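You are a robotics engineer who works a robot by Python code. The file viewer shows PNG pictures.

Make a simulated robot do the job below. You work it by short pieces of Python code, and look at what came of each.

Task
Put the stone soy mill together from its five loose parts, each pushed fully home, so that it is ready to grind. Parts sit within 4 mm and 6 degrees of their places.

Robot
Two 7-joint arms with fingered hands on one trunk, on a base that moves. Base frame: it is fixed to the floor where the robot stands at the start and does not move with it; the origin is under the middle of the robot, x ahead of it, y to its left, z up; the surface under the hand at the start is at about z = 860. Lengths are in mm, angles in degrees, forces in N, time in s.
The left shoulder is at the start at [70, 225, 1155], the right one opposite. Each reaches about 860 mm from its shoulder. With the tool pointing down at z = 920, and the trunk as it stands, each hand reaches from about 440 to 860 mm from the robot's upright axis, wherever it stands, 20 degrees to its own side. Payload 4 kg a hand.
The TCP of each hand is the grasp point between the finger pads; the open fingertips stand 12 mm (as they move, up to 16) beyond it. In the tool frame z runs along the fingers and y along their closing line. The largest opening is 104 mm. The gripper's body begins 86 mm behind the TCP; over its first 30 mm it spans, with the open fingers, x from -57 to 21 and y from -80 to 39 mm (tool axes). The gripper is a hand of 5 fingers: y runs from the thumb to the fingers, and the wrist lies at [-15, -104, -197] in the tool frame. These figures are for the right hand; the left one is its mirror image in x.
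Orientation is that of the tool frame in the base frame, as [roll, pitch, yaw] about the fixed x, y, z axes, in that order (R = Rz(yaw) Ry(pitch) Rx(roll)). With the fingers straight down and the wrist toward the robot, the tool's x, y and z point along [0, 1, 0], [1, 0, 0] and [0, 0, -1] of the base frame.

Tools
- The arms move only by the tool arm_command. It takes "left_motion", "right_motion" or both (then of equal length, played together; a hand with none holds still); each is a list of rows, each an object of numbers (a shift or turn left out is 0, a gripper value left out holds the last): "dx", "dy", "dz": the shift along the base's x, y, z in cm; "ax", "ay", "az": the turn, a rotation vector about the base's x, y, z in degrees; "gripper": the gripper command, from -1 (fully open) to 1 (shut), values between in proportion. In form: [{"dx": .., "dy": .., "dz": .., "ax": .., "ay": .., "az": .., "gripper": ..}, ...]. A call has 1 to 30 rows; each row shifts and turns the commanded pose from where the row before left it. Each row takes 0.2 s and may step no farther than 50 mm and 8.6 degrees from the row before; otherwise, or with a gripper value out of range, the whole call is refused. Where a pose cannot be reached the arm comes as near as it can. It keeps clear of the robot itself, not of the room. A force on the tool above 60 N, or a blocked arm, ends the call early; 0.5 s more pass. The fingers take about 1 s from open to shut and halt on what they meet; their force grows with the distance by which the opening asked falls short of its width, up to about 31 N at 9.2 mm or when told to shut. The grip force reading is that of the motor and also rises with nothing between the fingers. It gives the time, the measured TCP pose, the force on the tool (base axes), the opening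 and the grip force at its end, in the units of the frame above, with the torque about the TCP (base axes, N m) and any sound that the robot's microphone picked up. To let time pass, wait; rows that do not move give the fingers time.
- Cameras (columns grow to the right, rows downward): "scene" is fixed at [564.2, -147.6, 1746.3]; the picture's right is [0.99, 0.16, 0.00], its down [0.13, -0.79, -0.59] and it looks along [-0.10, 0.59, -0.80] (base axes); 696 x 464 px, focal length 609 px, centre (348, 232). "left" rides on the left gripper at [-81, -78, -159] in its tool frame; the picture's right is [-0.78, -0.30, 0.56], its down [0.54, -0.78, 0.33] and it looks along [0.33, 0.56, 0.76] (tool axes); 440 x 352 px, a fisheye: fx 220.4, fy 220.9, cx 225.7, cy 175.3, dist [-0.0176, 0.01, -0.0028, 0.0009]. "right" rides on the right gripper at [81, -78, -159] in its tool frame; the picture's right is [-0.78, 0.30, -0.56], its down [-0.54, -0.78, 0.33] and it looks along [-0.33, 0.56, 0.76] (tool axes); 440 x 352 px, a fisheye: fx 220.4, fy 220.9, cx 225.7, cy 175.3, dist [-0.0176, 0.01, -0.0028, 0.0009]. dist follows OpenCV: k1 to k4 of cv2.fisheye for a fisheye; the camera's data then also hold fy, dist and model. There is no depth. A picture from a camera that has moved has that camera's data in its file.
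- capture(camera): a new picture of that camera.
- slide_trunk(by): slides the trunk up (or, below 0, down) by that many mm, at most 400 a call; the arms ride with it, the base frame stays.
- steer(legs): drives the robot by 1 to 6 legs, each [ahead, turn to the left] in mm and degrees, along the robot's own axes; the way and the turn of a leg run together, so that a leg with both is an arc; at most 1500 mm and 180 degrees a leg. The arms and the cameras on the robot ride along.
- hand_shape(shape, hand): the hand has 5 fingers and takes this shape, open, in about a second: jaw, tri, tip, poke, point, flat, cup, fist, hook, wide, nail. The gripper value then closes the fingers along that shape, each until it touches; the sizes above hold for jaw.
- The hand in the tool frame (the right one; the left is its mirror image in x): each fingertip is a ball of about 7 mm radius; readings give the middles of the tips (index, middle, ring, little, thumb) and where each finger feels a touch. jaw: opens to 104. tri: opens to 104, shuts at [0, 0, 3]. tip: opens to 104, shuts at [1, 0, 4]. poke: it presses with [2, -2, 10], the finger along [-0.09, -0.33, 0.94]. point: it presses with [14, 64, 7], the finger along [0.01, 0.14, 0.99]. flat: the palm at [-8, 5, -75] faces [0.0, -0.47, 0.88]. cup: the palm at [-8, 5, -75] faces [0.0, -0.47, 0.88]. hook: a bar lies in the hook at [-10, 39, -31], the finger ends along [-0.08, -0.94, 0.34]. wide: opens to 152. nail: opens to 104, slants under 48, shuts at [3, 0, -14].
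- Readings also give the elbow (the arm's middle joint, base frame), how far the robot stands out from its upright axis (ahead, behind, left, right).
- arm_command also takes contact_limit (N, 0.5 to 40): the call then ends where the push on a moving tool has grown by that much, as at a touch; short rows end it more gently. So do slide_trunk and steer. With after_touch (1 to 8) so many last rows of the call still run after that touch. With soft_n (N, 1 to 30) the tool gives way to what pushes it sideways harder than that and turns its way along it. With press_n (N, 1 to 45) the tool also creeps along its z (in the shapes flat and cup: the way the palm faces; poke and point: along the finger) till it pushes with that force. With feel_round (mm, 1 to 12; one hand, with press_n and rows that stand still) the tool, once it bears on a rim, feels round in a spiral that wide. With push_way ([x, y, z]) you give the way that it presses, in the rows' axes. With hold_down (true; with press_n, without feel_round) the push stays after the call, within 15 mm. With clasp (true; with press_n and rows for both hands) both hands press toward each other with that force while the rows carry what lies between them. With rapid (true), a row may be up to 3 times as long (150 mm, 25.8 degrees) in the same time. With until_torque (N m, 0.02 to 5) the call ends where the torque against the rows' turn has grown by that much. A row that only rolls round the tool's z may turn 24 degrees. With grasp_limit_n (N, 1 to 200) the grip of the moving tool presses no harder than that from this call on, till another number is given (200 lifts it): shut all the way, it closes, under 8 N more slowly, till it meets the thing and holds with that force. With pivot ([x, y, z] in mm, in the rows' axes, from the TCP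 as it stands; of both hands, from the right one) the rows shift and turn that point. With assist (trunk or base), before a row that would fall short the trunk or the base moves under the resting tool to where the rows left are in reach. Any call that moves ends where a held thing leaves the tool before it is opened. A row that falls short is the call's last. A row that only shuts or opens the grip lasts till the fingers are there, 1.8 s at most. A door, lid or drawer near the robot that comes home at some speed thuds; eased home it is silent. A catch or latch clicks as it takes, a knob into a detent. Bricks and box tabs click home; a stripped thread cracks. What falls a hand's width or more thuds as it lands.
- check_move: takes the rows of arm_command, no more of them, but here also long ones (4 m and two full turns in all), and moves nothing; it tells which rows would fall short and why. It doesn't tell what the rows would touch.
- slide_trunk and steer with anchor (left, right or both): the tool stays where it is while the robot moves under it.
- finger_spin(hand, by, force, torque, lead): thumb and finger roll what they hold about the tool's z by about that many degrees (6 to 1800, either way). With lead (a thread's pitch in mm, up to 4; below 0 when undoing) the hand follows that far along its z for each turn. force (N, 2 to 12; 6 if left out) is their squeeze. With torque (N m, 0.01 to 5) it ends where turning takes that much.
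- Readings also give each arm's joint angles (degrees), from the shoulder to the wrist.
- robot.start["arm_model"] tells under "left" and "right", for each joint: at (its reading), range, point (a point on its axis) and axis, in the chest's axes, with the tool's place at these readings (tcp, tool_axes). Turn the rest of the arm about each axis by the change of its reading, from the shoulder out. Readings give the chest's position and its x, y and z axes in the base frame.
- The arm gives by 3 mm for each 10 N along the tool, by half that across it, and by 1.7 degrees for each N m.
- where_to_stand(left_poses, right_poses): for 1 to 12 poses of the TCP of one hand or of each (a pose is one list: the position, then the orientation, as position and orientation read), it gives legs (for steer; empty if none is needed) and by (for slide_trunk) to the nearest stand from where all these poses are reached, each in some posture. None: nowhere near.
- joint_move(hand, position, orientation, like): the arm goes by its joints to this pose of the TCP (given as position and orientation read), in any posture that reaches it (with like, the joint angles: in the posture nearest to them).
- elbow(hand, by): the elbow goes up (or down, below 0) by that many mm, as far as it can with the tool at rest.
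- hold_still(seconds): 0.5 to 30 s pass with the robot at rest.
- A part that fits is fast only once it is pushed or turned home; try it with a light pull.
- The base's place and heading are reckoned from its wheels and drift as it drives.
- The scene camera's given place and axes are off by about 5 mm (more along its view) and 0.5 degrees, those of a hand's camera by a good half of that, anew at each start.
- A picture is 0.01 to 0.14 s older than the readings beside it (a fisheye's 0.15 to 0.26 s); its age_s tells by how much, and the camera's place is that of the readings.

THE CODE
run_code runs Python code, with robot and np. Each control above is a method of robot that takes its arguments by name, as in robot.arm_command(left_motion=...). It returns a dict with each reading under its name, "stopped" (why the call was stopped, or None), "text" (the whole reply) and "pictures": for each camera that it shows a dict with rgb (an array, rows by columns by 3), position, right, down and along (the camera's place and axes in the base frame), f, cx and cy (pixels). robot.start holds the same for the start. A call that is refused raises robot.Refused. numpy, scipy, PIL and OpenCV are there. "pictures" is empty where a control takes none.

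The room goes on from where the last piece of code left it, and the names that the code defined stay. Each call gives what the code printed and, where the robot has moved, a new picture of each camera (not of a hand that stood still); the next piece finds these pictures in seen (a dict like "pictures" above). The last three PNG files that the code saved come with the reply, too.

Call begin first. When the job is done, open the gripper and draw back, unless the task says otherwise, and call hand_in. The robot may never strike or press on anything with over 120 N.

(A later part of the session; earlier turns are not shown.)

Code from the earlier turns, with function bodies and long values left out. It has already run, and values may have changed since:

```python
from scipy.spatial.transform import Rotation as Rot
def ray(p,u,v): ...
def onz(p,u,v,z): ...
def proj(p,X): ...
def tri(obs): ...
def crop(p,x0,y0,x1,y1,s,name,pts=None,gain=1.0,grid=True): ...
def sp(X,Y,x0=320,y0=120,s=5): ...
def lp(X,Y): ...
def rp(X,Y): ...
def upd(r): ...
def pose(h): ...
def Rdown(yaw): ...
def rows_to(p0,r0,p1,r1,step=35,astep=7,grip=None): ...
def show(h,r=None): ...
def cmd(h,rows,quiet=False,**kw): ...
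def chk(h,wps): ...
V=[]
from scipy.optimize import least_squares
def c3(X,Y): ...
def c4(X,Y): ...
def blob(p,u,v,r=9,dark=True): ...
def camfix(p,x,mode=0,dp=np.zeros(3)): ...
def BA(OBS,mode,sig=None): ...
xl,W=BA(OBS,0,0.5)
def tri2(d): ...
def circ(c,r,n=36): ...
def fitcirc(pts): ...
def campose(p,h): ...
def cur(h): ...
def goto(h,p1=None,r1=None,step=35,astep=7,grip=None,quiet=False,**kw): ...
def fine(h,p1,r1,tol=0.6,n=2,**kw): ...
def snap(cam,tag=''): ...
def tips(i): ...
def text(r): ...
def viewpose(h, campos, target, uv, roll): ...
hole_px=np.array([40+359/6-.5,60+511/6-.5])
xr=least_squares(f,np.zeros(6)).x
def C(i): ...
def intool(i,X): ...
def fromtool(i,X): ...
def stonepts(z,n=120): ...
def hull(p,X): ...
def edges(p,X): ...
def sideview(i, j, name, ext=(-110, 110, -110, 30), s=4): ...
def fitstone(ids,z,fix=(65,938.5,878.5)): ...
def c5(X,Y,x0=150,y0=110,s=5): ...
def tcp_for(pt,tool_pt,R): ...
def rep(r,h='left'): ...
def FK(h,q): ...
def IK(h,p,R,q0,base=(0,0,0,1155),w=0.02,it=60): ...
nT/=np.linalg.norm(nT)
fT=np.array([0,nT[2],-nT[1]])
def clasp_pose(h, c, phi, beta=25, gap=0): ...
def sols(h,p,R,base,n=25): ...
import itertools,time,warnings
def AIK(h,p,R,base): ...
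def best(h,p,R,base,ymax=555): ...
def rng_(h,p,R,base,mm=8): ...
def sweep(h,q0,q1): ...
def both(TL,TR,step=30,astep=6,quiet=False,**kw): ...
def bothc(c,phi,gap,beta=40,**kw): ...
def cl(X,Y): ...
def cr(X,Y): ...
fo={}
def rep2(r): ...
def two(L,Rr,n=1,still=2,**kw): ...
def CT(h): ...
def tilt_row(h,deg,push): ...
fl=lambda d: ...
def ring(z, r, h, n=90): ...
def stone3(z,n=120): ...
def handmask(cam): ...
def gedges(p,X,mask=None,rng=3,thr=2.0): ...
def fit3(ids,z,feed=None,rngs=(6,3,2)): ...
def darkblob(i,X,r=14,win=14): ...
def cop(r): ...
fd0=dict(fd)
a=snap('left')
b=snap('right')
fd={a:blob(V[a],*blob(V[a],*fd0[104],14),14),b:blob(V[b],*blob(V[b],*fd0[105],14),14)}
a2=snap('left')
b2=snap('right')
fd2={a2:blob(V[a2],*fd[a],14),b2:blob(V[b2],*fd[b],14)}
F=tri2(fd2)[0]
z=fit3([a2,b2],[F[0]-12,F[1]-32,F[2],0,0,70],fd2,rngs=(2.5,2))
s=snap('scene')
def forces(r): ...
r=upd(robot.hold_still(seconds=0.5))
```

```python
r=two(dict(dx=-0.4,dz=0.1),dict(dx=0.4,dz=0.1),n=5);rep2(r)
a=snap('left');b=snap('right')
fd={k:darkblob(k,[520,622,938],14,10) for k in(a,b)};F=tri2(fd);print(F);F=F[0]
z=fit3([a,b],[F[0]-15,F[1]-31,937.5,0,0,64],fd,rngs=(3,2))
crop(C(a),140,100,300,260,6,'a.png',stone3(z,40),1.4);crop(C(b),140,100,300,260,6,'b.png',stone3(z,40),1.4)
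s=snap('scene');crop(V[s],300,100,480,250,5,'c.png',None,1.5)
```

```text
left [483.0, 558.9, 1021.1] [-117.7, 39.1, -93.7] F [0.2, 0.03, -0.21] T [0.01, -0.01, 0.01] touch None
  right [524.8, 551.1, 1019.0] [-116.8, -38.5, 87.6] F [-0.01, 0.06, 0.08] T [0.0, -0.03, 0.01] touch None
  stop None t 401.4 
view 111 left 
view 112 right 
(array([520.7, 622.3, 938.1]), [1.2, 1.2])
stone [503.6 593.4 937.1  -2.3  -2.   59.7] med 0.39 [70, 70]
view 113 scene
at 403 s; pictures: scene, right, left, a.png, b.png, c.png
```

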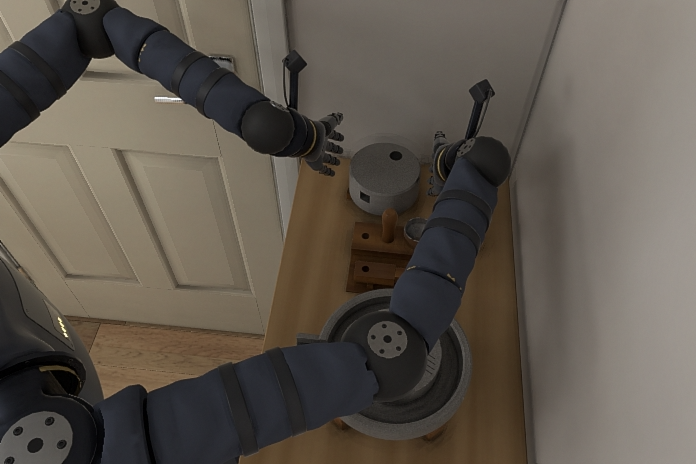

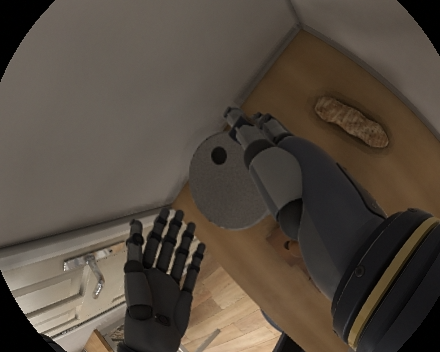

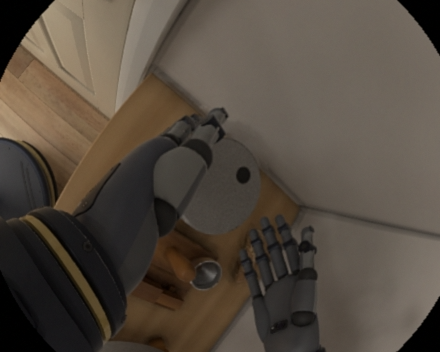

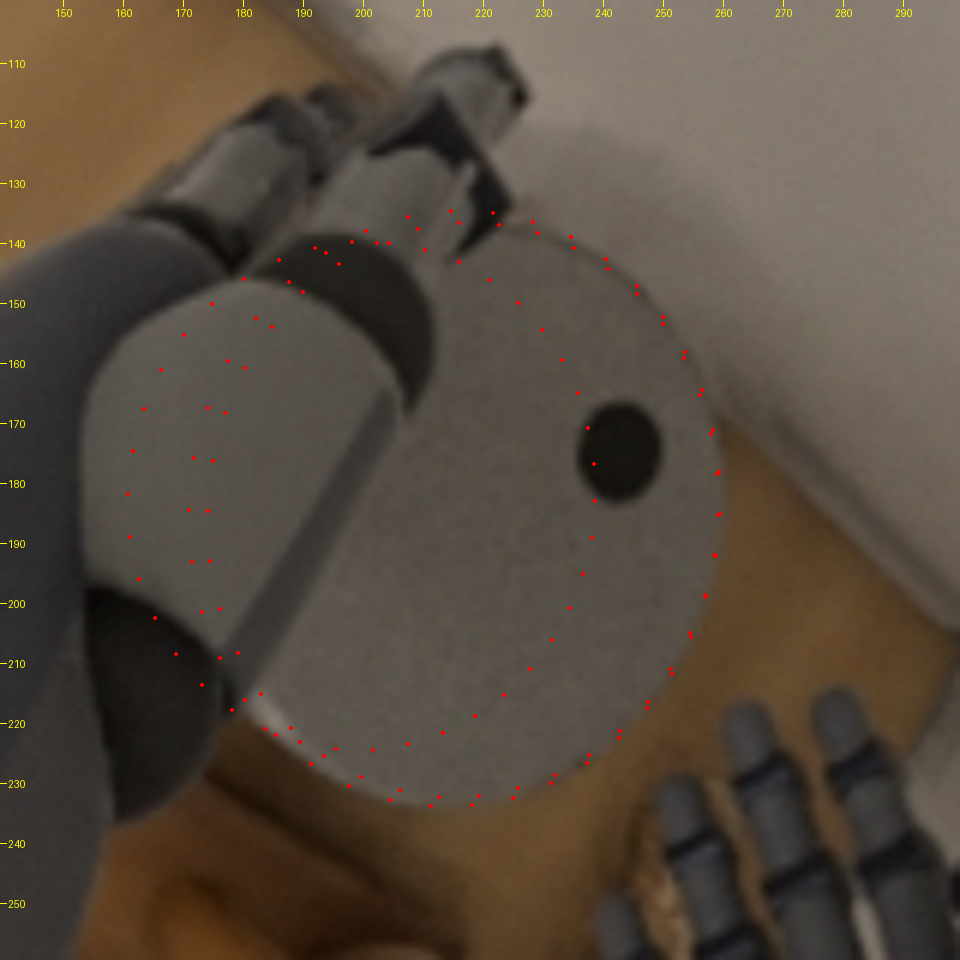

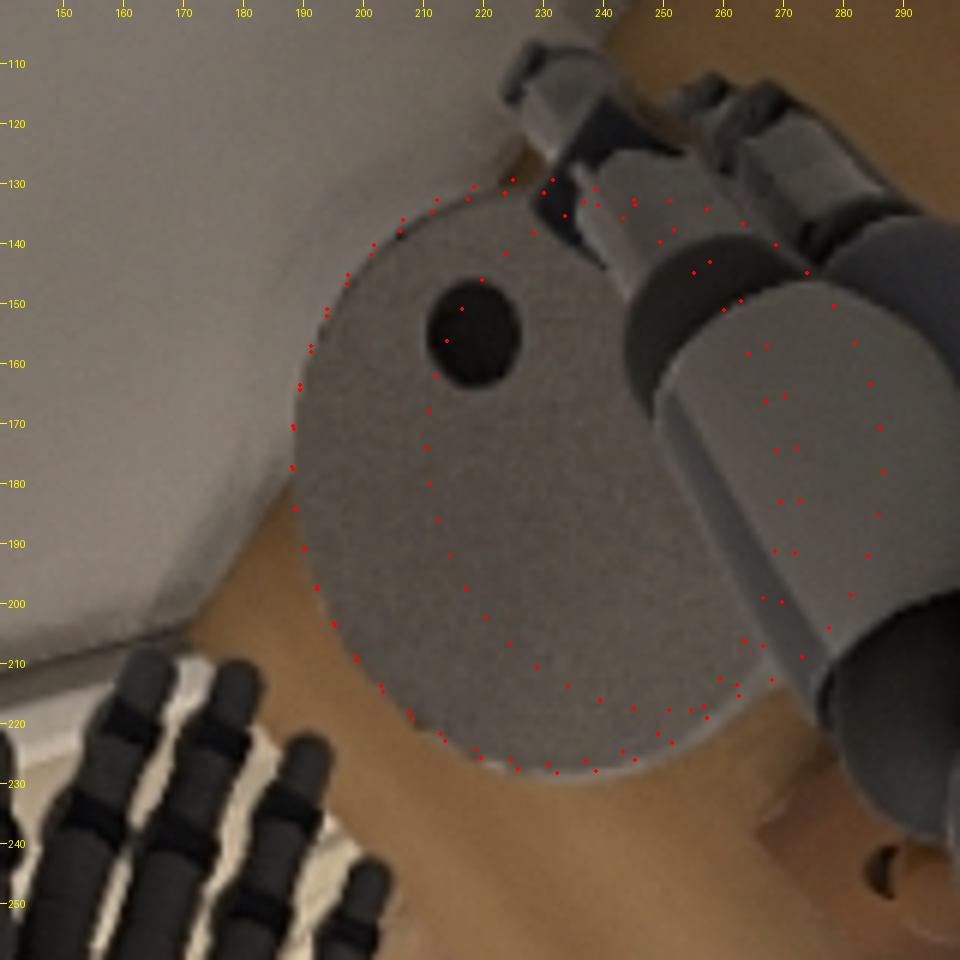

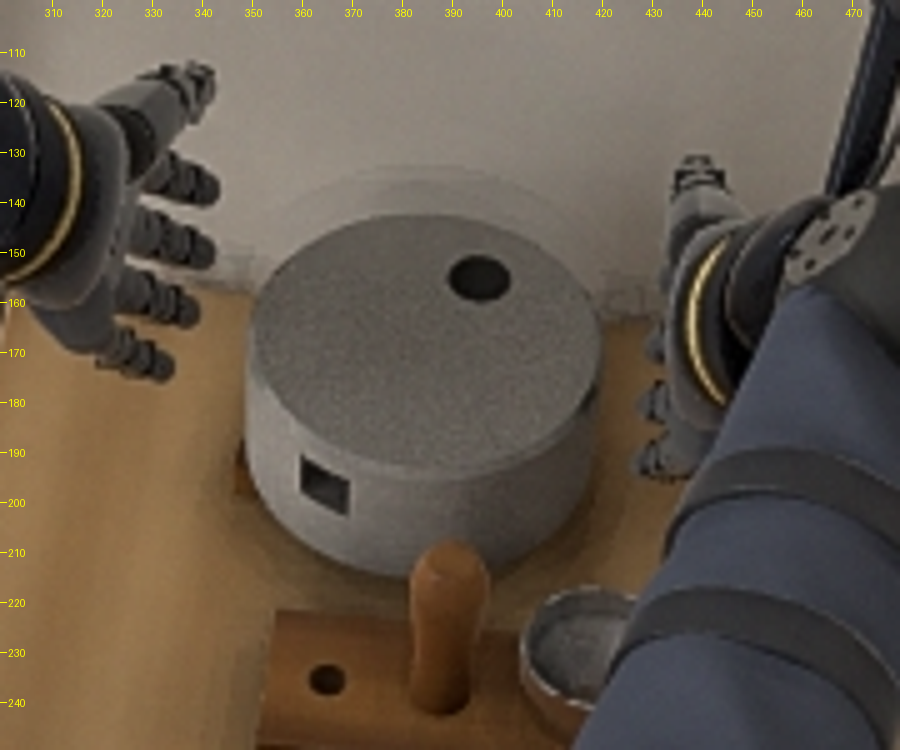

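```python
def cp2(h,c,phi,beta=40,gap=0,tilt=0):
    # c = point on the stone's axis at pad height; middle and ring pads straddle it
    s=1 if h=='left' else -1
    a=np.array([np.cos(np.radians(phi)),np.sin(np.radians(phi)),0]);u=np.array([a[1],-a[0],0])
    n=-s*a;b=np.radians(beta);f=np.array([0,0,-np.cos(b)])+u*np.sin(b)
    R=Rot.from_matrix(np.stack([np.cross(f,n),f,n],1)@np.stack([[1,0,0],fT,nT],1).T)*Rot.from_euler('x',tilt,degrees=True)
    tip=0.6*np.array([s*11,106.5,-20.2])+0.4*np.array([s*32.5,97.6,-24.2])
    return np.array(c)+s*a*(65+6+gap)-R.apply(tip),R
def marg(h,c,phi,beta,base,br=1):
    o=AIK(h,*cp2(h,c,phi,beta,-20,4),base)
    if o is None:return -99,0
    Q,M,E=o;m=M[br].copy();m[(E[:,0]>290)&(E[:,2]<1080)]=-50;m[E[:,1]>575]=-50
    return m.max(),E[M[br]>0,1].max() if (M[br]>0).any() else 0
MC=np.array([566,221])
res=[]
for bx,by,hd,tz,beta in itertools.product((-30,10,50),(20,60,100,140),(35,42,49),(1160,1260,1360),(30,40,50)):
    base=(bx,by,hd,tz)
    pk={ph:min(marg(h,[505,593,zc],ph,beta,base)[0] for h in('left','right') for zc in (920,1050)) for ph in (165,175)}
    if max(pk.values())>8:
        mp={ph:min(marg(h,[*MC,zc],ph,beta,base)[0] for h in('left','right') for zc in (1018,1055)) for ph in (120,130,140,150)}
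        res.append((round(min(max(pk.values()),max(mp.values()))),base,beta,{k:round(v) for k,v in pk.items()},{k:round(v) for k,v in mp.items()},round(marg('left',[505,593,920],170,beta,base)[1])))
res.sort(key=lambda a:-a[0])
for a in res[:18]:print(a)
print([a for a in res if a[1][:3]==(50,60,49)])
```

```text
(22, (-30, 60, 35, 1160), 50, {165: 22, 175: -99}, {120: 17, 130: 23, 140: 17, 150: 10}, 563)
(21, (-30, 20, 42, 1160), 50, {165: 25, 175: -99}, {120: 15, 130: 21, 140: 15, 150: 8}, 510)
(21, (10, 60, 35, 1160), 40, {165: 21, 175: -99}, {120: 16, 130: 22, 140: 22, 150: 16}, 586)
(20, (-30, 100, 35, 1160), 40, {165: 20, 175: -99}, {120: 22, 130: 19, 140: 13, 150: 7}, 601)
(20, (10, 20, 42, 1160), 40, {165: 24, 175: -99}, {120: 15, 130: 20, 140: 20, 150: 14}, 533)
(20, (10, 60, 35, 1160), 50, {165: 19, 175: 22}, {120: 9, 130: 15, 140: 20, 150: 13}, 580)
(20, (10, 100, 35, 1160), 40, {165: 9, 175: 20}, {120: 14, 130: 20, 140: 16, 150: 10}, 618)
(20, (50, 60, 42, 1160), 30, {165: 29, 175: -99}, {120: 13, 130: 18, 140: 20, 150: 16}, 585)
(20, (50, 60, 42, 1260), 30, {165: 24, 175: -99}, {120: 10, 130: 16, 140: 20, 150: 15}, 580)
(19, (-30, 60, 42, 1160), 40, {165: 30, 175: -99}, {120: 19, 130: 16, 140: 10, 150: 4}, 547)
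(19, (10, 20, 35, 1160), 50, {165: 19, 175: -99}, {120: 12, 130: 18, 140: 25, 150: 19}, 548)
(19, (10, 20, 42, 1160), 50, {165: 22, 175: 22}, {120: 7, 130: 13, 140: 19, 150: 12}, 529)
(19, (50, 20, 42, 1160), 40, {165: 30, 175: -99}, {120: 8, 130: 13, 140: 19, 150: 18}, 547)
(18, (-30, 60, 42, 1260), 40, {165: 21, 175: -99}, {120: 18, 130: 16, 140: 10, 150: 4}, 537)
(18, (-30, 100, 35, 1160), 50, {165: 19, 175: 25}, {120: 14, 130: 18, 140: 11, 150: 4}, 592)
(18, (-30, 140, 35, 1160), 40, {165: 9, 175: 19}, {120: 18, 130: 13, 140: 7, 150: 0}, 629)
(18, (10, 60, 42, 1160), 40, {165: 34, 175: 23}, {120: 12, 130: 18, 140: 15, 150: 9}, 567)
(18, (10, 100, 42, 1160), 30, {165: 20, 175: 17}, {120: 18, 130: 15, 140: 11, 150: 6}, 604)
[(14, (50, 60, 49, 1160), 30, {165: 43, 175: 37}, {120: 9, 130: 14, 140: 13, 150: 8}, 564), (14, (50, 60, 49, 1360), 30, {165: 27, 175: -99}, {120: 8, 130: 14, 140: 13, 150: 8}, 541), (13, (50, 60, 49, 1260), 30, {165: 37, 175: 34}, {120: 6, 130: 12, 140: 13, 150: 8}, 558), (11, (50, 60, 49, 1160), 40, {165: 33, 175: 33}, {120: 0, 130: 6, 140: 11, 150: 5}, 562), (11, (50, 60, 49, 1260), 40, {165: 21, 175: 23}, {120: -1, 130: 5, 140: 11, 150: 5}, 553), (10, (50, 60, 49, 1360), 40, {165: 9, 175: 15}, {120: 3, 130: 9, 140: 10, 150: 5}, 533), (7, (50, 60, 49, 1160), 50, {165: 21, 175: 25}, {120: -99, 130: 0, 140: 7, 150: 2}, 557), (7, (50, 60, 49, 1260), 50, {165: 9, 175: 16}, {120: -99, 130: 0, 140: 7, 150: 2}, 545), (6, (50, 60, 49, 1360), 50, {165: 4, 175: 14}, {120: -1, 130: 4, 140: 6, 150: 2}, 511)]
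at 403 s; pictures: none, as the robot has not moved
```

```python
def both2(c,phi,gap,tilt=7,**kw): return both(cp2('left',c,phi,40,gap,tilt),cp2('right',c,phi,40,gap,tilt),**kw)
r=both2([505,585,1000],178,20,step=15,quiet=True)
r=both2([490,520,1060],170,10,step=20,quiet=True)
r=upd(robot.steer(legs=[[-35,0],[0,-7]]));forces(r)
CMD={}
def sync():
    for h in('left','right'): CMD[h]=cur(h)
def move_cmd(TL,TR,n=None,step=12,astep=2.0,still=2,ease=True,path=None):
    # path: list of (TL,TR) commanded poses, one per row
    if path is None:
        if n is None:n=max(len(rows_to(*CMD['left'],*TL,step,astep)),len(rows_to(*CMD['right'],*TR,step,astep)))
        path=[[(CMD[h][0]+(T[0]-CMD[h][0])*t,Rot.from_rotvec((T[1]*CMD[h][1].inv()).as_rotvec()*t)*CMD[h][1]) for h,T in(('left',TL),('right',TR))] for t in np.arange(1,n+1)/n]
    rows={'left':[],'right':[]};c=dict(CMD)
    for pp in path:
        for h,T in zip(('left','right'),pp):
            d=(T[0]-c[h][0])/10;rv=(T[1]*c[h][1].inv()).as_rotvec(degrees=True)
            rows[h].append(fl(dict(dx=d[0],dy=d[1],dz=d[2],ax=rv[0],ay=rv[1],az=rv[2])));c[h]=T
    r=upd(robot.arm_command(left_motion=rows['left']+[dict()]*still,right_motion=rows['right']+[dict()]*still))
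    CMD.update(c);return r
def rigid(centre,d,rv,n,still=2):
    centre=np.array(centre,float);d=np.array(d,float);path=[]
    for t in np.arange(1,n+1)/n:
        s=t*t*(3-2*t) if n>4 else t
        Rr=Rot.from_rotvec(np.array(rv,float)*s,degrees=True)
        path.append([(centre+d*s+Rr.apply(CMD[h][0]-centre),Rr*CMD[h][1]) for h in('left','right')])
    return move_cmd(None,None,path=path,still=still)
def status(r):
    e=[np.round(pose(h)[0]-CMD[h][0],1).tolist() for h in('left','right')]
    print(e,r['left_mean force'],r['right_mean force'],np.round(r['left_joint angles']).tolist(),np.round(r['right_joint angles']).tolist(),np.round(r['left_elbow']).tolist(),np.round(r['right_elbow']).tolist(),r['chest position'][2],r['stopped'],[l for l in r['text'].split('\n') if 'short' in l])
sync()
c=np.array([505,593,1060.])
r=move_cmd(cp2('left',c,168,40,-30,7),cp2('right',c,168,40,-30,7),step=15,astep=3);status(r)
for c2,dphi in (([520,470,1060],-13),([545,345,1060],-13),([566,221,1060],-12)):
    r=rigid(c,np.array(c2)-c,[0,0,dphi],10);c=np.array(c2,float);status(r)
    if r['stopped']:break
```

```text
[-0.5, 0.0, -1.0] [-0.6, 0.4, -0.7] [482.7, 406.0, 1140.1] [528.9, 390.6, 1138.3] [23.9, 34.2, 42.1] [25.7, 32.1, 1169.6] None
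[[-0.7, 1.4, 0.7], [0.3, -2.0, 0.1]] [-0.36, 0.18, -0.07] [0.35, -0.17, -0.09] [106.0, 29.0, -97.0, 90.0, -118.0, 63.0, 4.0] [96.0, 4.0, -80.0, 32.0, -56.0, 70.0, -113.0] [42.0, 544.0, 1250.0] [477.0, 127.0, 1205.0] 1166.2 None []
[[0.8, 0.8, -0.3], [0.7, -2.7, 0.2]] [-0.19, -0.6, -0.19] [-0.15, -0.13, 0.13] [106.0, 25.0, -94.0, 101.0, -119.0, 64.0, 8.0] [98.0, 36.0, -87.0, 84.0, -66.0, 52.0, -82.0] [66.0, 533.0, 1259.0] [552.0, -42.0, 1217.0] 1174.1 None []
[[-1.2, 0.7, -0.3], [-0.2, -3.6, -1.8]] [-0.08, 0.05, -0.09] [-0.15, -0.14, -0.15] [106.0, 16.0, -92.0, 104.0, -118.0, 62.0, 7.0] [103.0, 59.0, -90.0, 110.0, -77.0, 48.0, -62.0] [109.0, 504.0, 1263.0] [546.0, -172.0, 1213.0] 1174.2 None []
[[0.7, 0.3, 0.1], [-0.1, -1.0, 1.2]] [0.17, 0.14, 0.14] [-0.12, 0.24, -0.1] [106.0, 4.0, -90.0, 100.0, -117.0, 60.0, 5.0] [108.0, 82.0, -91.0, 126.0, -81.0, 52.0, -54.0] [159.0, 458.0, 1264.0] [493.0, -287.0, 1197.0] 1174.3 None []
at 420 s; pictures: scene, right, left
```

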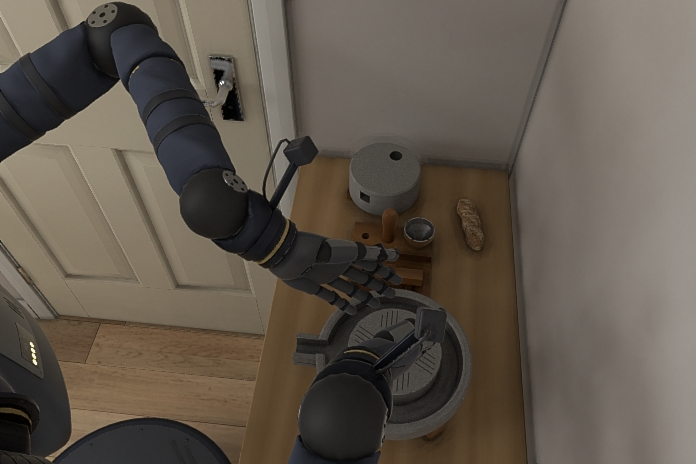

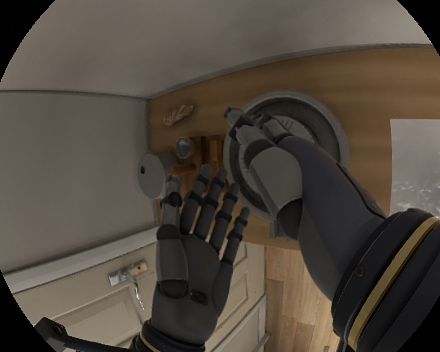

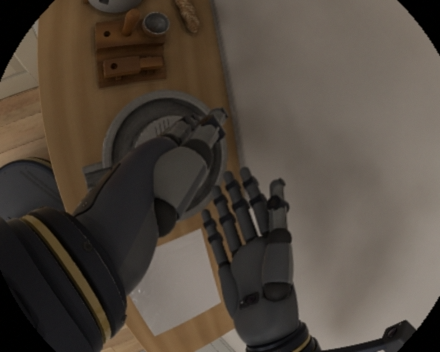

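```python
r=move_cmd(cp2('left',[566,221,1030],130,40,25,7),cp2('right',[566,221,1030],130,40,25,7),step=12);status(r)
a=snap('left');b=snap('right')
pts=np.vstack([circ([566,221,975.3],66,60),circ([566,221,995.3],6,10)])
crop(C(a),150,100,310,260,6,'a.png',pts,1.4);crop(C(b),140,100,300,260,6,'b.png',pts,1.4)
ka,kb=a,b
```

```text
[[-0.8, 0.3, 0.8], [1.2, -2.4, -1.4]] [-0.37, 0.22, -0.21] [0.21, 0.04, 0.18] [103.0, 13.0, -92.0, 110.0, -120.0, 59.0, 6.0] [102.0, 89.0, -90.0, 122.0, -75.0, 51.0, -68.0] [124.0, 500.0, 1244.0] [466.0, -318.0, 1170.0] 1167.0 None []
view 114 left 
view 115 right
at 422 s; pictures: scene, right, left, a.png, b.png
```

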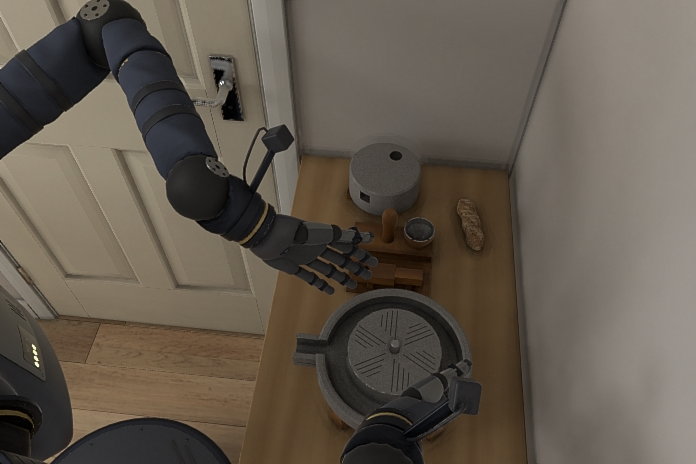

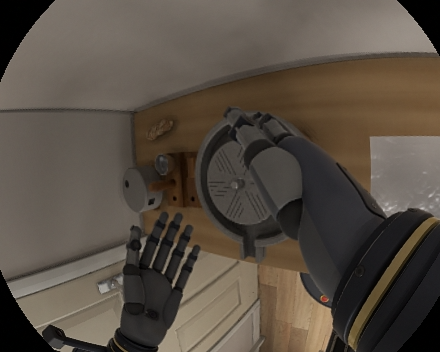

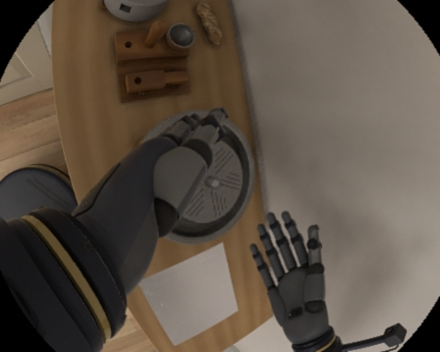

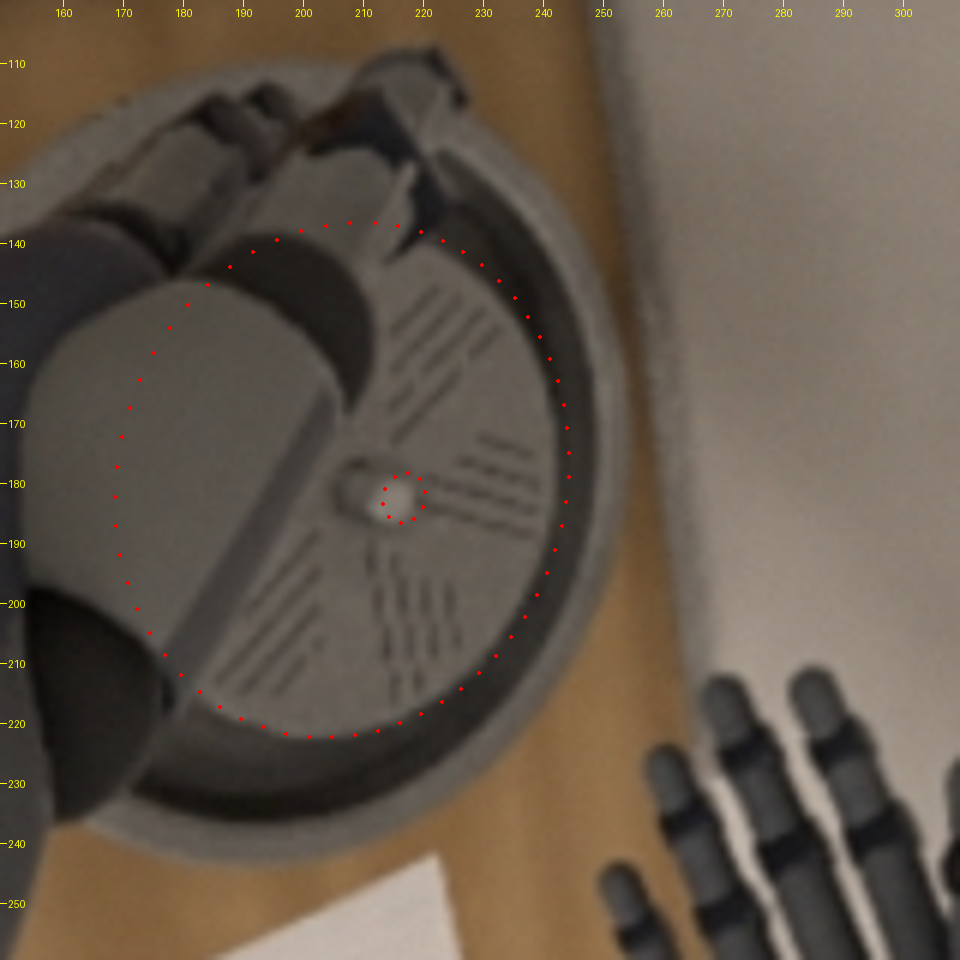

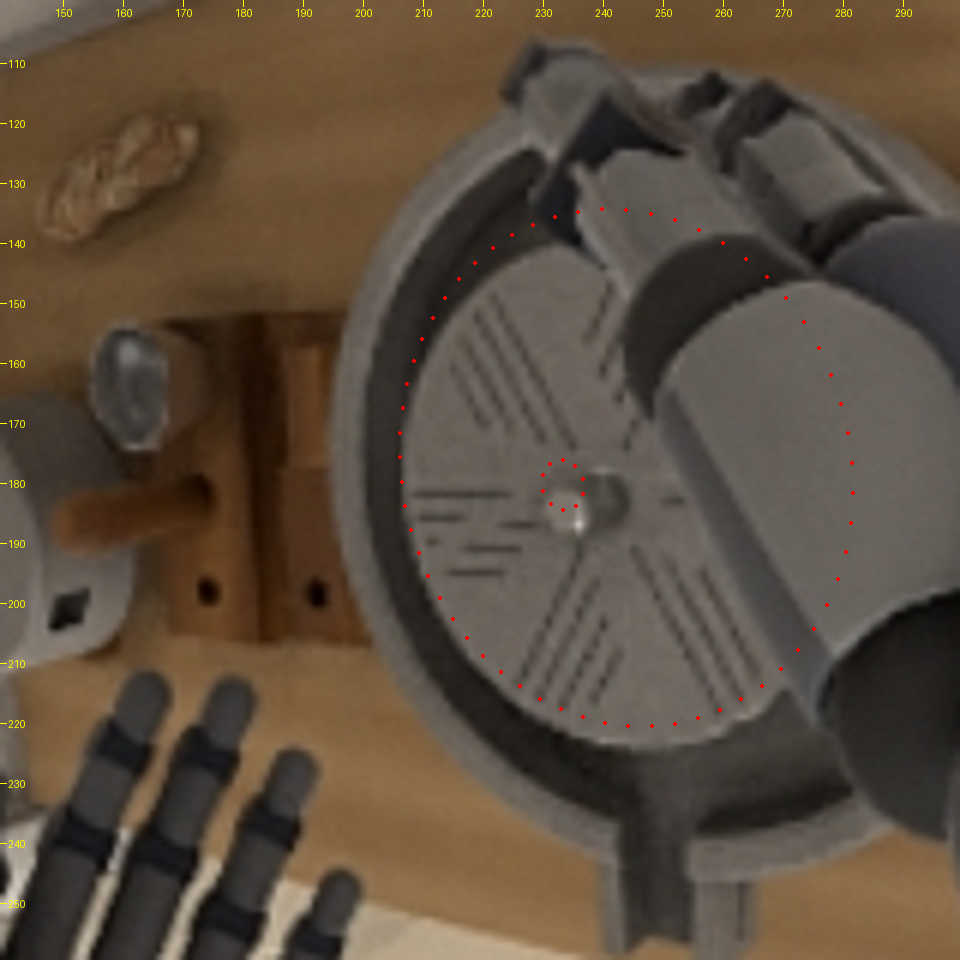

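```python
pl=(150+393/6-.5,100+499/6-.5);pr=(140+563/6-.5,100+510/6-.5)
print('pin L',onz(C(ka),*pl,995.3),'R',onz(C(kb),*pr,995.3),tri2({ka:pl,kb:pr}))
def fitring(i,c,r,z,rng=4,fixr=True):
    c=np.array(c[:2],float)
    for rg in (rng,2.5,2):
        E=gedges(C(i),circ([*c,z],r,120),handmask(V[i]['cam']) if V[i]['cam']!='scene' else None,rg)
        P=np.array([onz(C(i),*e,z) for e in E])
        s=least_squares(lambda x:np.hypot(P[:,0]-x[0],P[:,1]-x[1])-(r if fixr else x[2]),[*c,r],loss='cauchy',f_scale=0.7);c=s.x[:2];r=r if fixr else s.x[2]
    return c,r,round(np.median(abs(s.fun)),2),len(P)
print(fitring(ka,[564,221],65.3,975,fixr=False),fitring(kb,[561,222],65.3,975,fixr=False))
print(fitring(5,W['bed'],65.3,975,fixr=False),fitring(4,W['bed'],65.3,975,fixr=False),fitring(6,W['bed'],65.3,975,fixr=False))
c=np.array([566,221,1030.])
r=rigid(c,[0,0,30],[0,0,0],3);c[2]=1060
r=move_cmd(cp2('left',c,130,40,8,7),cp2('right',c,130,40,8,7))
for c2,dphi in (([545,345,1060],12),([520,470,1060],13),([505,588,1020],13)):
    r=rigid(c,np.array(c2)-c,[0,0,dphi],9);c=np.array(c2,float);status(r)
    if r['stopped']:break
a=snap('left');b=snap('right')
crop(C(a),140,80,320,260,5,'a.png',stonepts([505,593,65,937.5,878],40),1.4);crop(C(b),140,80,320,260,5,'b.png',stonepts([505,593,65,937.5,878],40),1.4)
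```

```text
pin L [562.9 221.6 995.3] R [559.9 221.  995.3] (array([561.1, 221.3, 996.5]), [1.3, 1.3])
(array([562.7, 221.2]), np.float64(65.14959350531029), np.float64(0.37), 63) (array([559.6, 220.4]), np.float64(65.93681808309049), np.float64(0.33), 65)
(array([563. , 227.9]), np.float64(65.69692788993827), np.float64(0.24), 232) (array([563.1, 226.7]), np.float64(65.07047362777246), np.float64(0.25), 240) (array([563.4, 226.5]), np.float64(65.25440395643963), np.float64(0.27), 215)
[[0.1, 2.0, -0.5], [-0.4, -1.9, -0.6]] [-0.33, 0.41, 0.63] [0.16, -0.29, 0.33] [106.0, 22.0, -91.0, 109.0, -117.0, 62.0, 5.0] [103.0, 63.0, -90.0, 107.0, -72.0, 51.0, -70.0] [79.0, 527.0, 1253.0] [539.0, -192.0, 1204.0] 1167.5 None []
[[0.3, 1.4, 1.2], [0.2, -2.7, 0.1]] [0.23, 0.08, 0.01] [-0.03, 0.12, 0.24] [107.0, 32.0, -93.0, 107.0, -118.0, 64.0, 5.0] [98.0, 39.0, -87.0, 80.0, -62.0, 55.0, -88.0] [29.0, 548.0, 1247.0] [552.0, -54.0, 1206.0] 1165.8 None []
[[-1.0, 1.2, -0.7], [-0.8, -2.0, 0.8]] [-0.27, 0.04, -0.5] [-0.2, 0.07, 0.37] [102.0, 36.0, -97.0, 100.0, -124.0, 63.0, 9.0] [93.0, 3.0, -80.0, 23.0, -54.0, 73.0, -122.0] [10.0, 562.0, 1224.0] [471.0, 130.0, 1188.0] 1165.4 None []
view 116 left 
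view 117 right
at 433 s; pictures: scene, right, left, a.png, b.png
```

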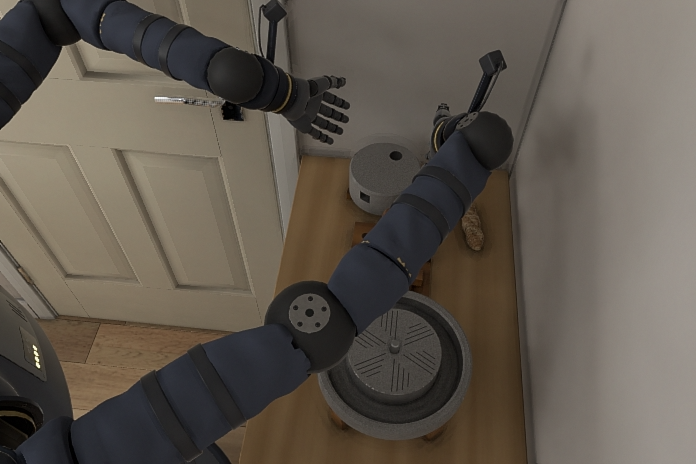

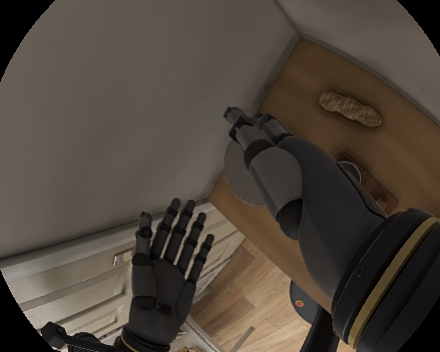

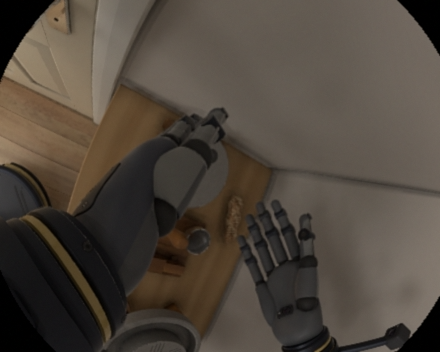

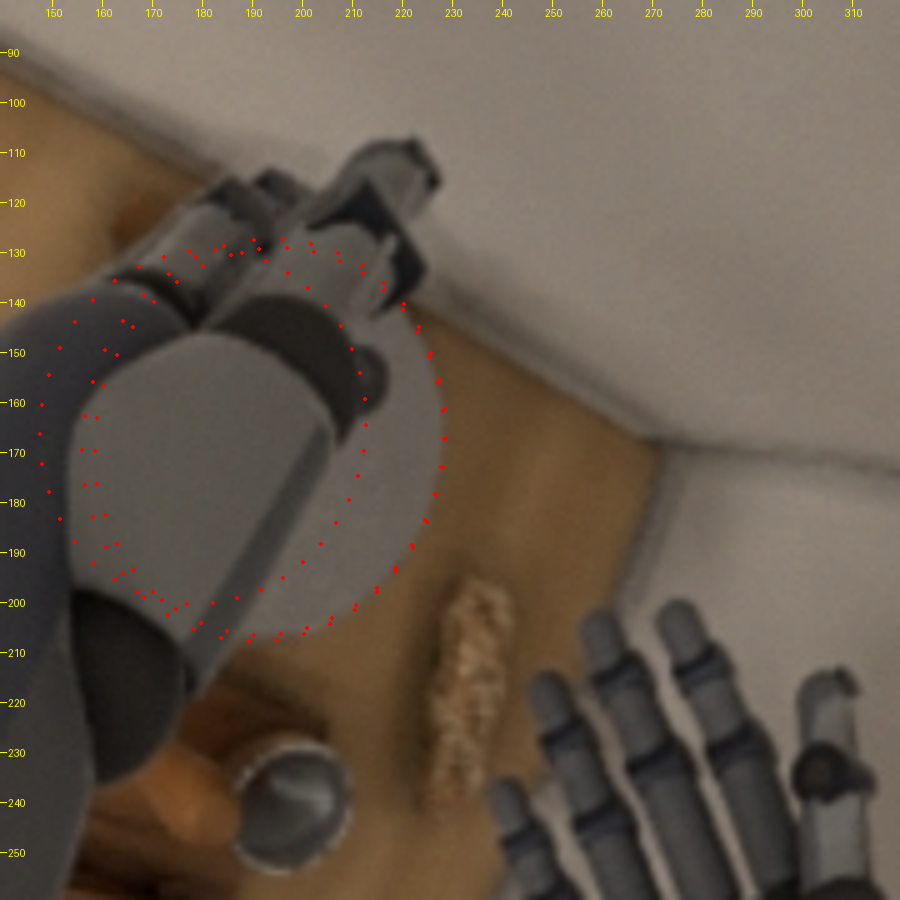

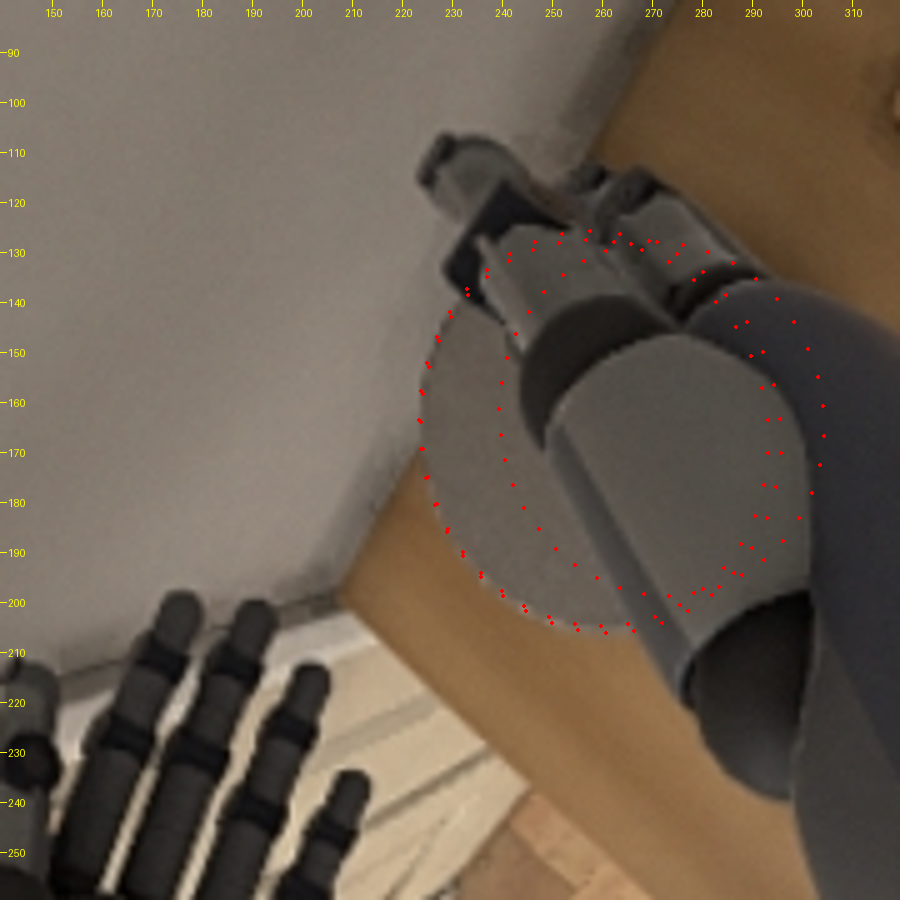

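```python
PHI=165;c=np.array([505,592,980.])
r=move_cmd(cp2('left',c,PHI,40,8,7),cp2('right',c,PHI,40,8,7));status(r)
c[2]=950
r=move_cmd(cp2('left',c,PHI,40,8,7),cp2('right',c,PHI,40,8,7),step=8);status(r)
c[2]=920
r=move_cmd(cp2('left',c,PHI,40,8,7),cp2('right',c,PHI,40,8,7),step=6);status(r)
a=snap('left');b=snap('right')
fd={k:darkblob(k,[521,623,938],15,8) for k in(a,b)};F=tri2(fd);print(F)
print(fitring(a,[505,593],64.5,935),fitring(b,[505,593],64.5,935))
z=fit3([a,b],[505,593,937.5,0,0,62],fd,rngs=(2.5,2))
def rel(i,c,phi):
    av=np.array([np.cos(np.radians(phi)),np.sin(np.radians(phi)),0]);u=np.array([av[1],-av[0],0])
    T=tips(i)[1:3]-np.array(c);return np.stack([T@av,T@u,T[:,2]],1)
print(rel(a,z[:3],PHI),rel(b,z[:3],PHI))
crop(C(a),140,100,300,260,6,'a.png',stone3(z,40),1.4);crop(C(b),140,100,300,260,6,'b.png',stone3(z,40),1.4)
```

```text
[[-0.6, 1.4, 0.0], [-2.1, -2.9, 1.0]] [0.04, 0.27, -0.16] [0.21, 0.27, -0.35] [98.0, 38.0, -98.0, 100.0, -128.0, 58.0, 7.0] [89.0, 8.0, -82.0, 35.0, -56.0, 64.0, -117.0] [7.0, 566.0, 1204.0] [492.0, 109.0, 1160.0] 1165.4 None []
[[-1.7, 0.5, 0.9], [0.6, -2.4, 1.5]] [-0.02, -0.2, 0.03] [0.01, 0.08, -0.27] [96.0, 38.0, -100.0, 100.0, -132.0, 56.0, 10.0] [86.0, 8.0, -81.0, 34.0, -56.0, 63.0, -120.0] [2.0, 567.0, 1188.0] [489.0, 109.0, 1148.0] 1163.7 None []
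[[-1.6, 0.4, -0.7], [0.5, -1.8, 0.9]] [0.14, 0.66, 0.02] [-0.3, 0.4, -0.08] [92.0, 38.0, -101.0, 100.0, -136.0, 55.0, 13.0] [84.0, 7.0, -81.0, 32.0, -57.0, 62.0, -122.0] [6.0, 565.0, 1171.0] [483.0, 113.0, 1132.0] 1163.7 None []
view 118 left 
view 119 right 
(array([519. , 622.9, 940. ]), [1.5, 1.5])
(array([505.9, 594. ]), 64.5, np.float64(0.41), 76) (array([502.5, 591.8]), 64.5, np.float64(0.41), 69)
stone [502.5 595.4 938.8  -3.5  -1.6  58.1] med 0.31 [70, 63]
[[ 74.    6.2 -14.1]
 [ 75.6 -16.8 -21.3]] [[-79.5   5.1 -15.5]
 [-81.9 -18.  -22.3]]
at 438 s; pictures: scene, right, left, a.png, b.png
```

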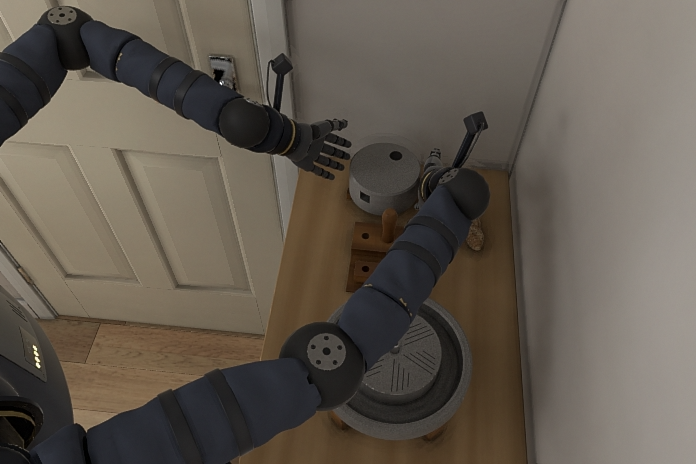

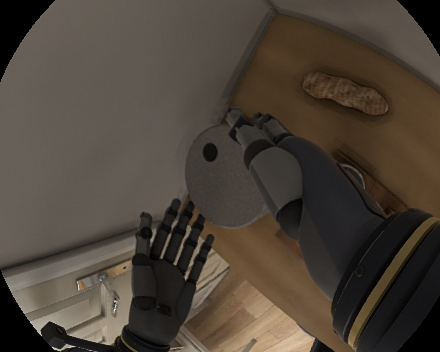

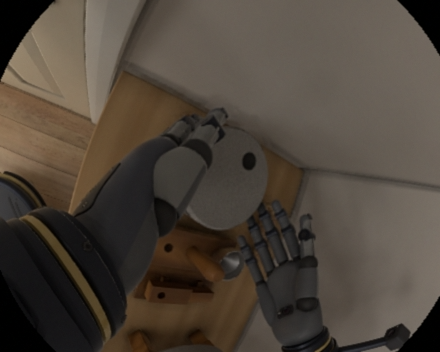

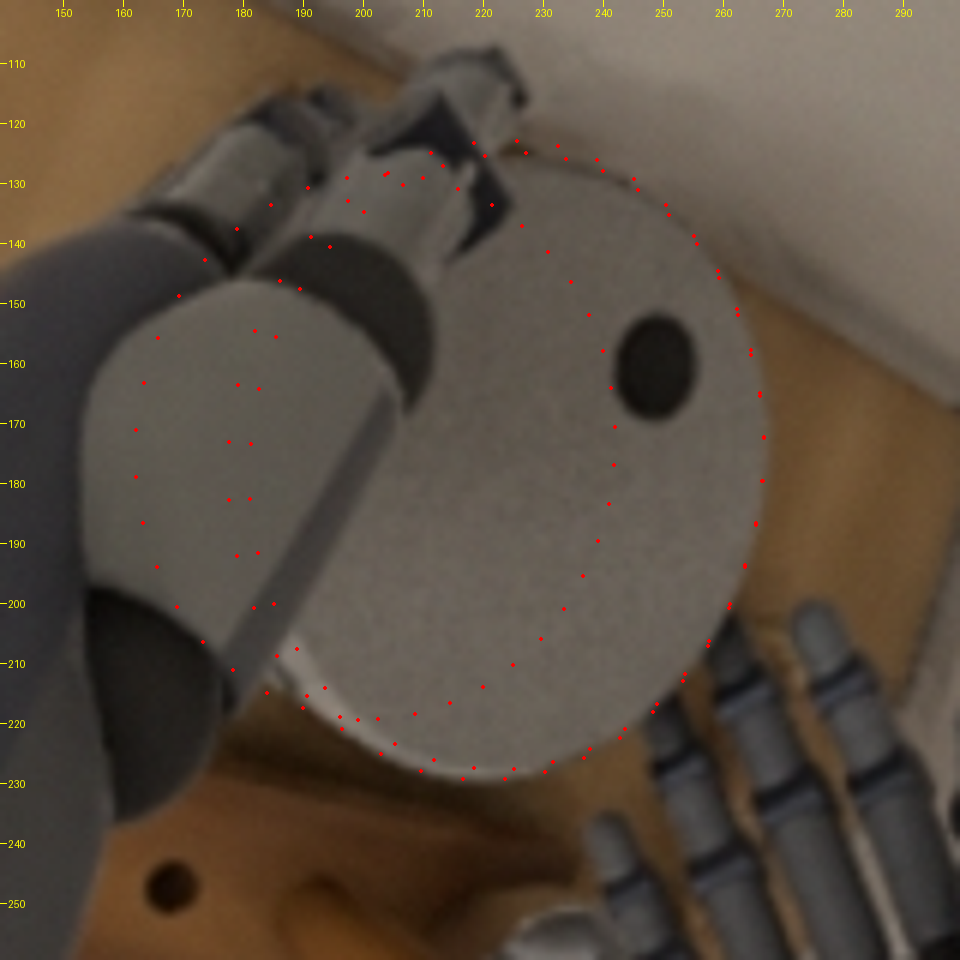

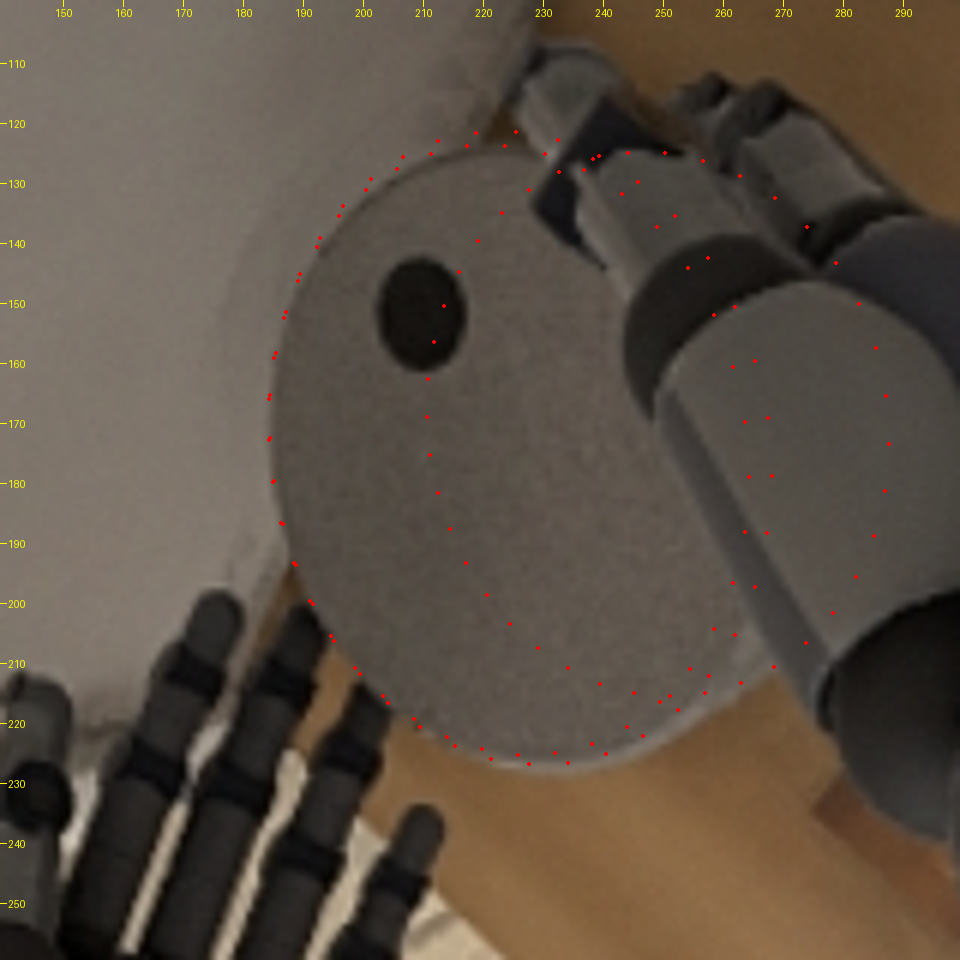

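```python
pairs=[(84,fo[84],85,fo[85]),(86,fo[86],87,fo[87]),(88,fo[88],89,fo[89]),(114,pl,115,pr),(118,fd[118],119,fd[119])]
hz=[937.7,937.7,937.7,995.3,937.7]
for (i,ui,j,uj) in [(90,(265,171),91,(198,154)),(100,(264,169),101,(200,154)),(104,(244.7,160),105,(218.8,143.7)),(111,(242.5,175),112,(218.5,155))]:
    pairs.append((i,blob(V[i],*blob(V[i],*ui,15),15),j,blob(V[j],*blob(V[j],*uj,15),15)));hz.append(937.7)
def f(x):
    res=[(proj(camfix(V[20],x),W['bed'])[0]-hole_px)/0.7,x[:3]/3,x[3:]/0.3]
    for (i,ui,j,uj),zz in zip(pairs,hz): res.append((proj(camfix(V[j],x),onz(C(i),*ui,zz))[0]-uj)/0.7)
    return np.concatenate(res)
s=least_squares(f,xr);print(np.round(s.x,2).tolist(),np.round(s.fun[8:]*0.7,1).reshape(-1,2).tolist(),s.fun[:2]*.7);xr=s.x
av=np.array([np.cos(np.radians(PHI)),np.sin(np.radians(PHI)),0]);uv_=np.array([av[1],-av[0],0])
def squeeze(dl,dr,av,n=2,extra=np.zeros(3)):
    return move_cmd((CMD['left'][0]-av*dl+extra,CMD['left'][1]),(CMD['right'][0]+av*dr+extra,CMD['right'][1]),n=n)
def sq(r,av): return (np.array(r['left_mean force'])@av-np.array(r['right_mean force'])@av)/2
r=squeeze(5,4,av,extra=uv_*1.2)
for k in range(8):
    r=squeeze(5,5,av) if sq(r,av)<26 else squeeze(2.5,2.5,av)
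    print(round(sq(r,av),1),r['left_mean force'],r['right_mean force'],r['stopped'])
    if r['stopped'] or sq(r,av)>30:break
cp=cop(r);print(cp,(cp-[505.5,593.7,937.7])@np.array([av,uv_,[0,0,1]]).T);rep2(r)
```

```text
[-0.7, 3.07, 2.35, -0.12, 0.35, -0.33] [[-0.0, 0.2], [0.9, 0.5], [0.6, 0.7], [-0.1, -0.8], [0.6, -2.4], [-0.7, 0.6], [0.6, 0.7], [-0.9, 0.5], [-0.4, -0.5]] [-0.   0.8]
0.7 [-0.66, 0.08, 0.05] [0.78, -0.08, -0.1] None
3.5 [-2.99, 0.41, 0.27] [4.06, -0.49, 0.24] None
7.5 [-8.0, 0.39, 0.07] [7.12, -0.94, -0.12] None
11.6 [-12.49, 1.38, 0.46] [10.69, -2.06, -0.26] None
17.0 [-17.91, 2.88, 0.12] [15.74, -3.25, -1.19] None
20.6 [-22.54, 4.01, 0.73] [17.99, -4.18, -0.4] None
26.1 [-27.6, 5.53, 0.41] [23.48, -5.46, -2.58] None
28.8 [-28.99, 7.72, -0.45] [26.51, -8.0, -2.59] None
[[455.2 610.3 917.7]
 [563.5 578.4 924. ]] [[ 52.9   3.  -20. ]
 [-60.    0.3 -13.7]]
  left [499.0, 560.2, 994.2] [-117.4, 39.9, -106.0] F [-28.99, 7.72, -0.45] T [0.55, 2.17, 1.12] touch [None, [10.3, 104.9, -16.6], [32.7, 97.5, -20.7], None, None]
  right [496.8, 551.9, 996.2] [-116.3, -39.8, 75.0] F [26.51, -8.0, -2.59] T [-0.64, -1.81, -1.18] touch [None, [-10.8, 107.0, -19.8], [-32.0, 97.5, -20.9], None, None]
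  stop None t 450.2
at 450 s; pictures: scene, right, left
```

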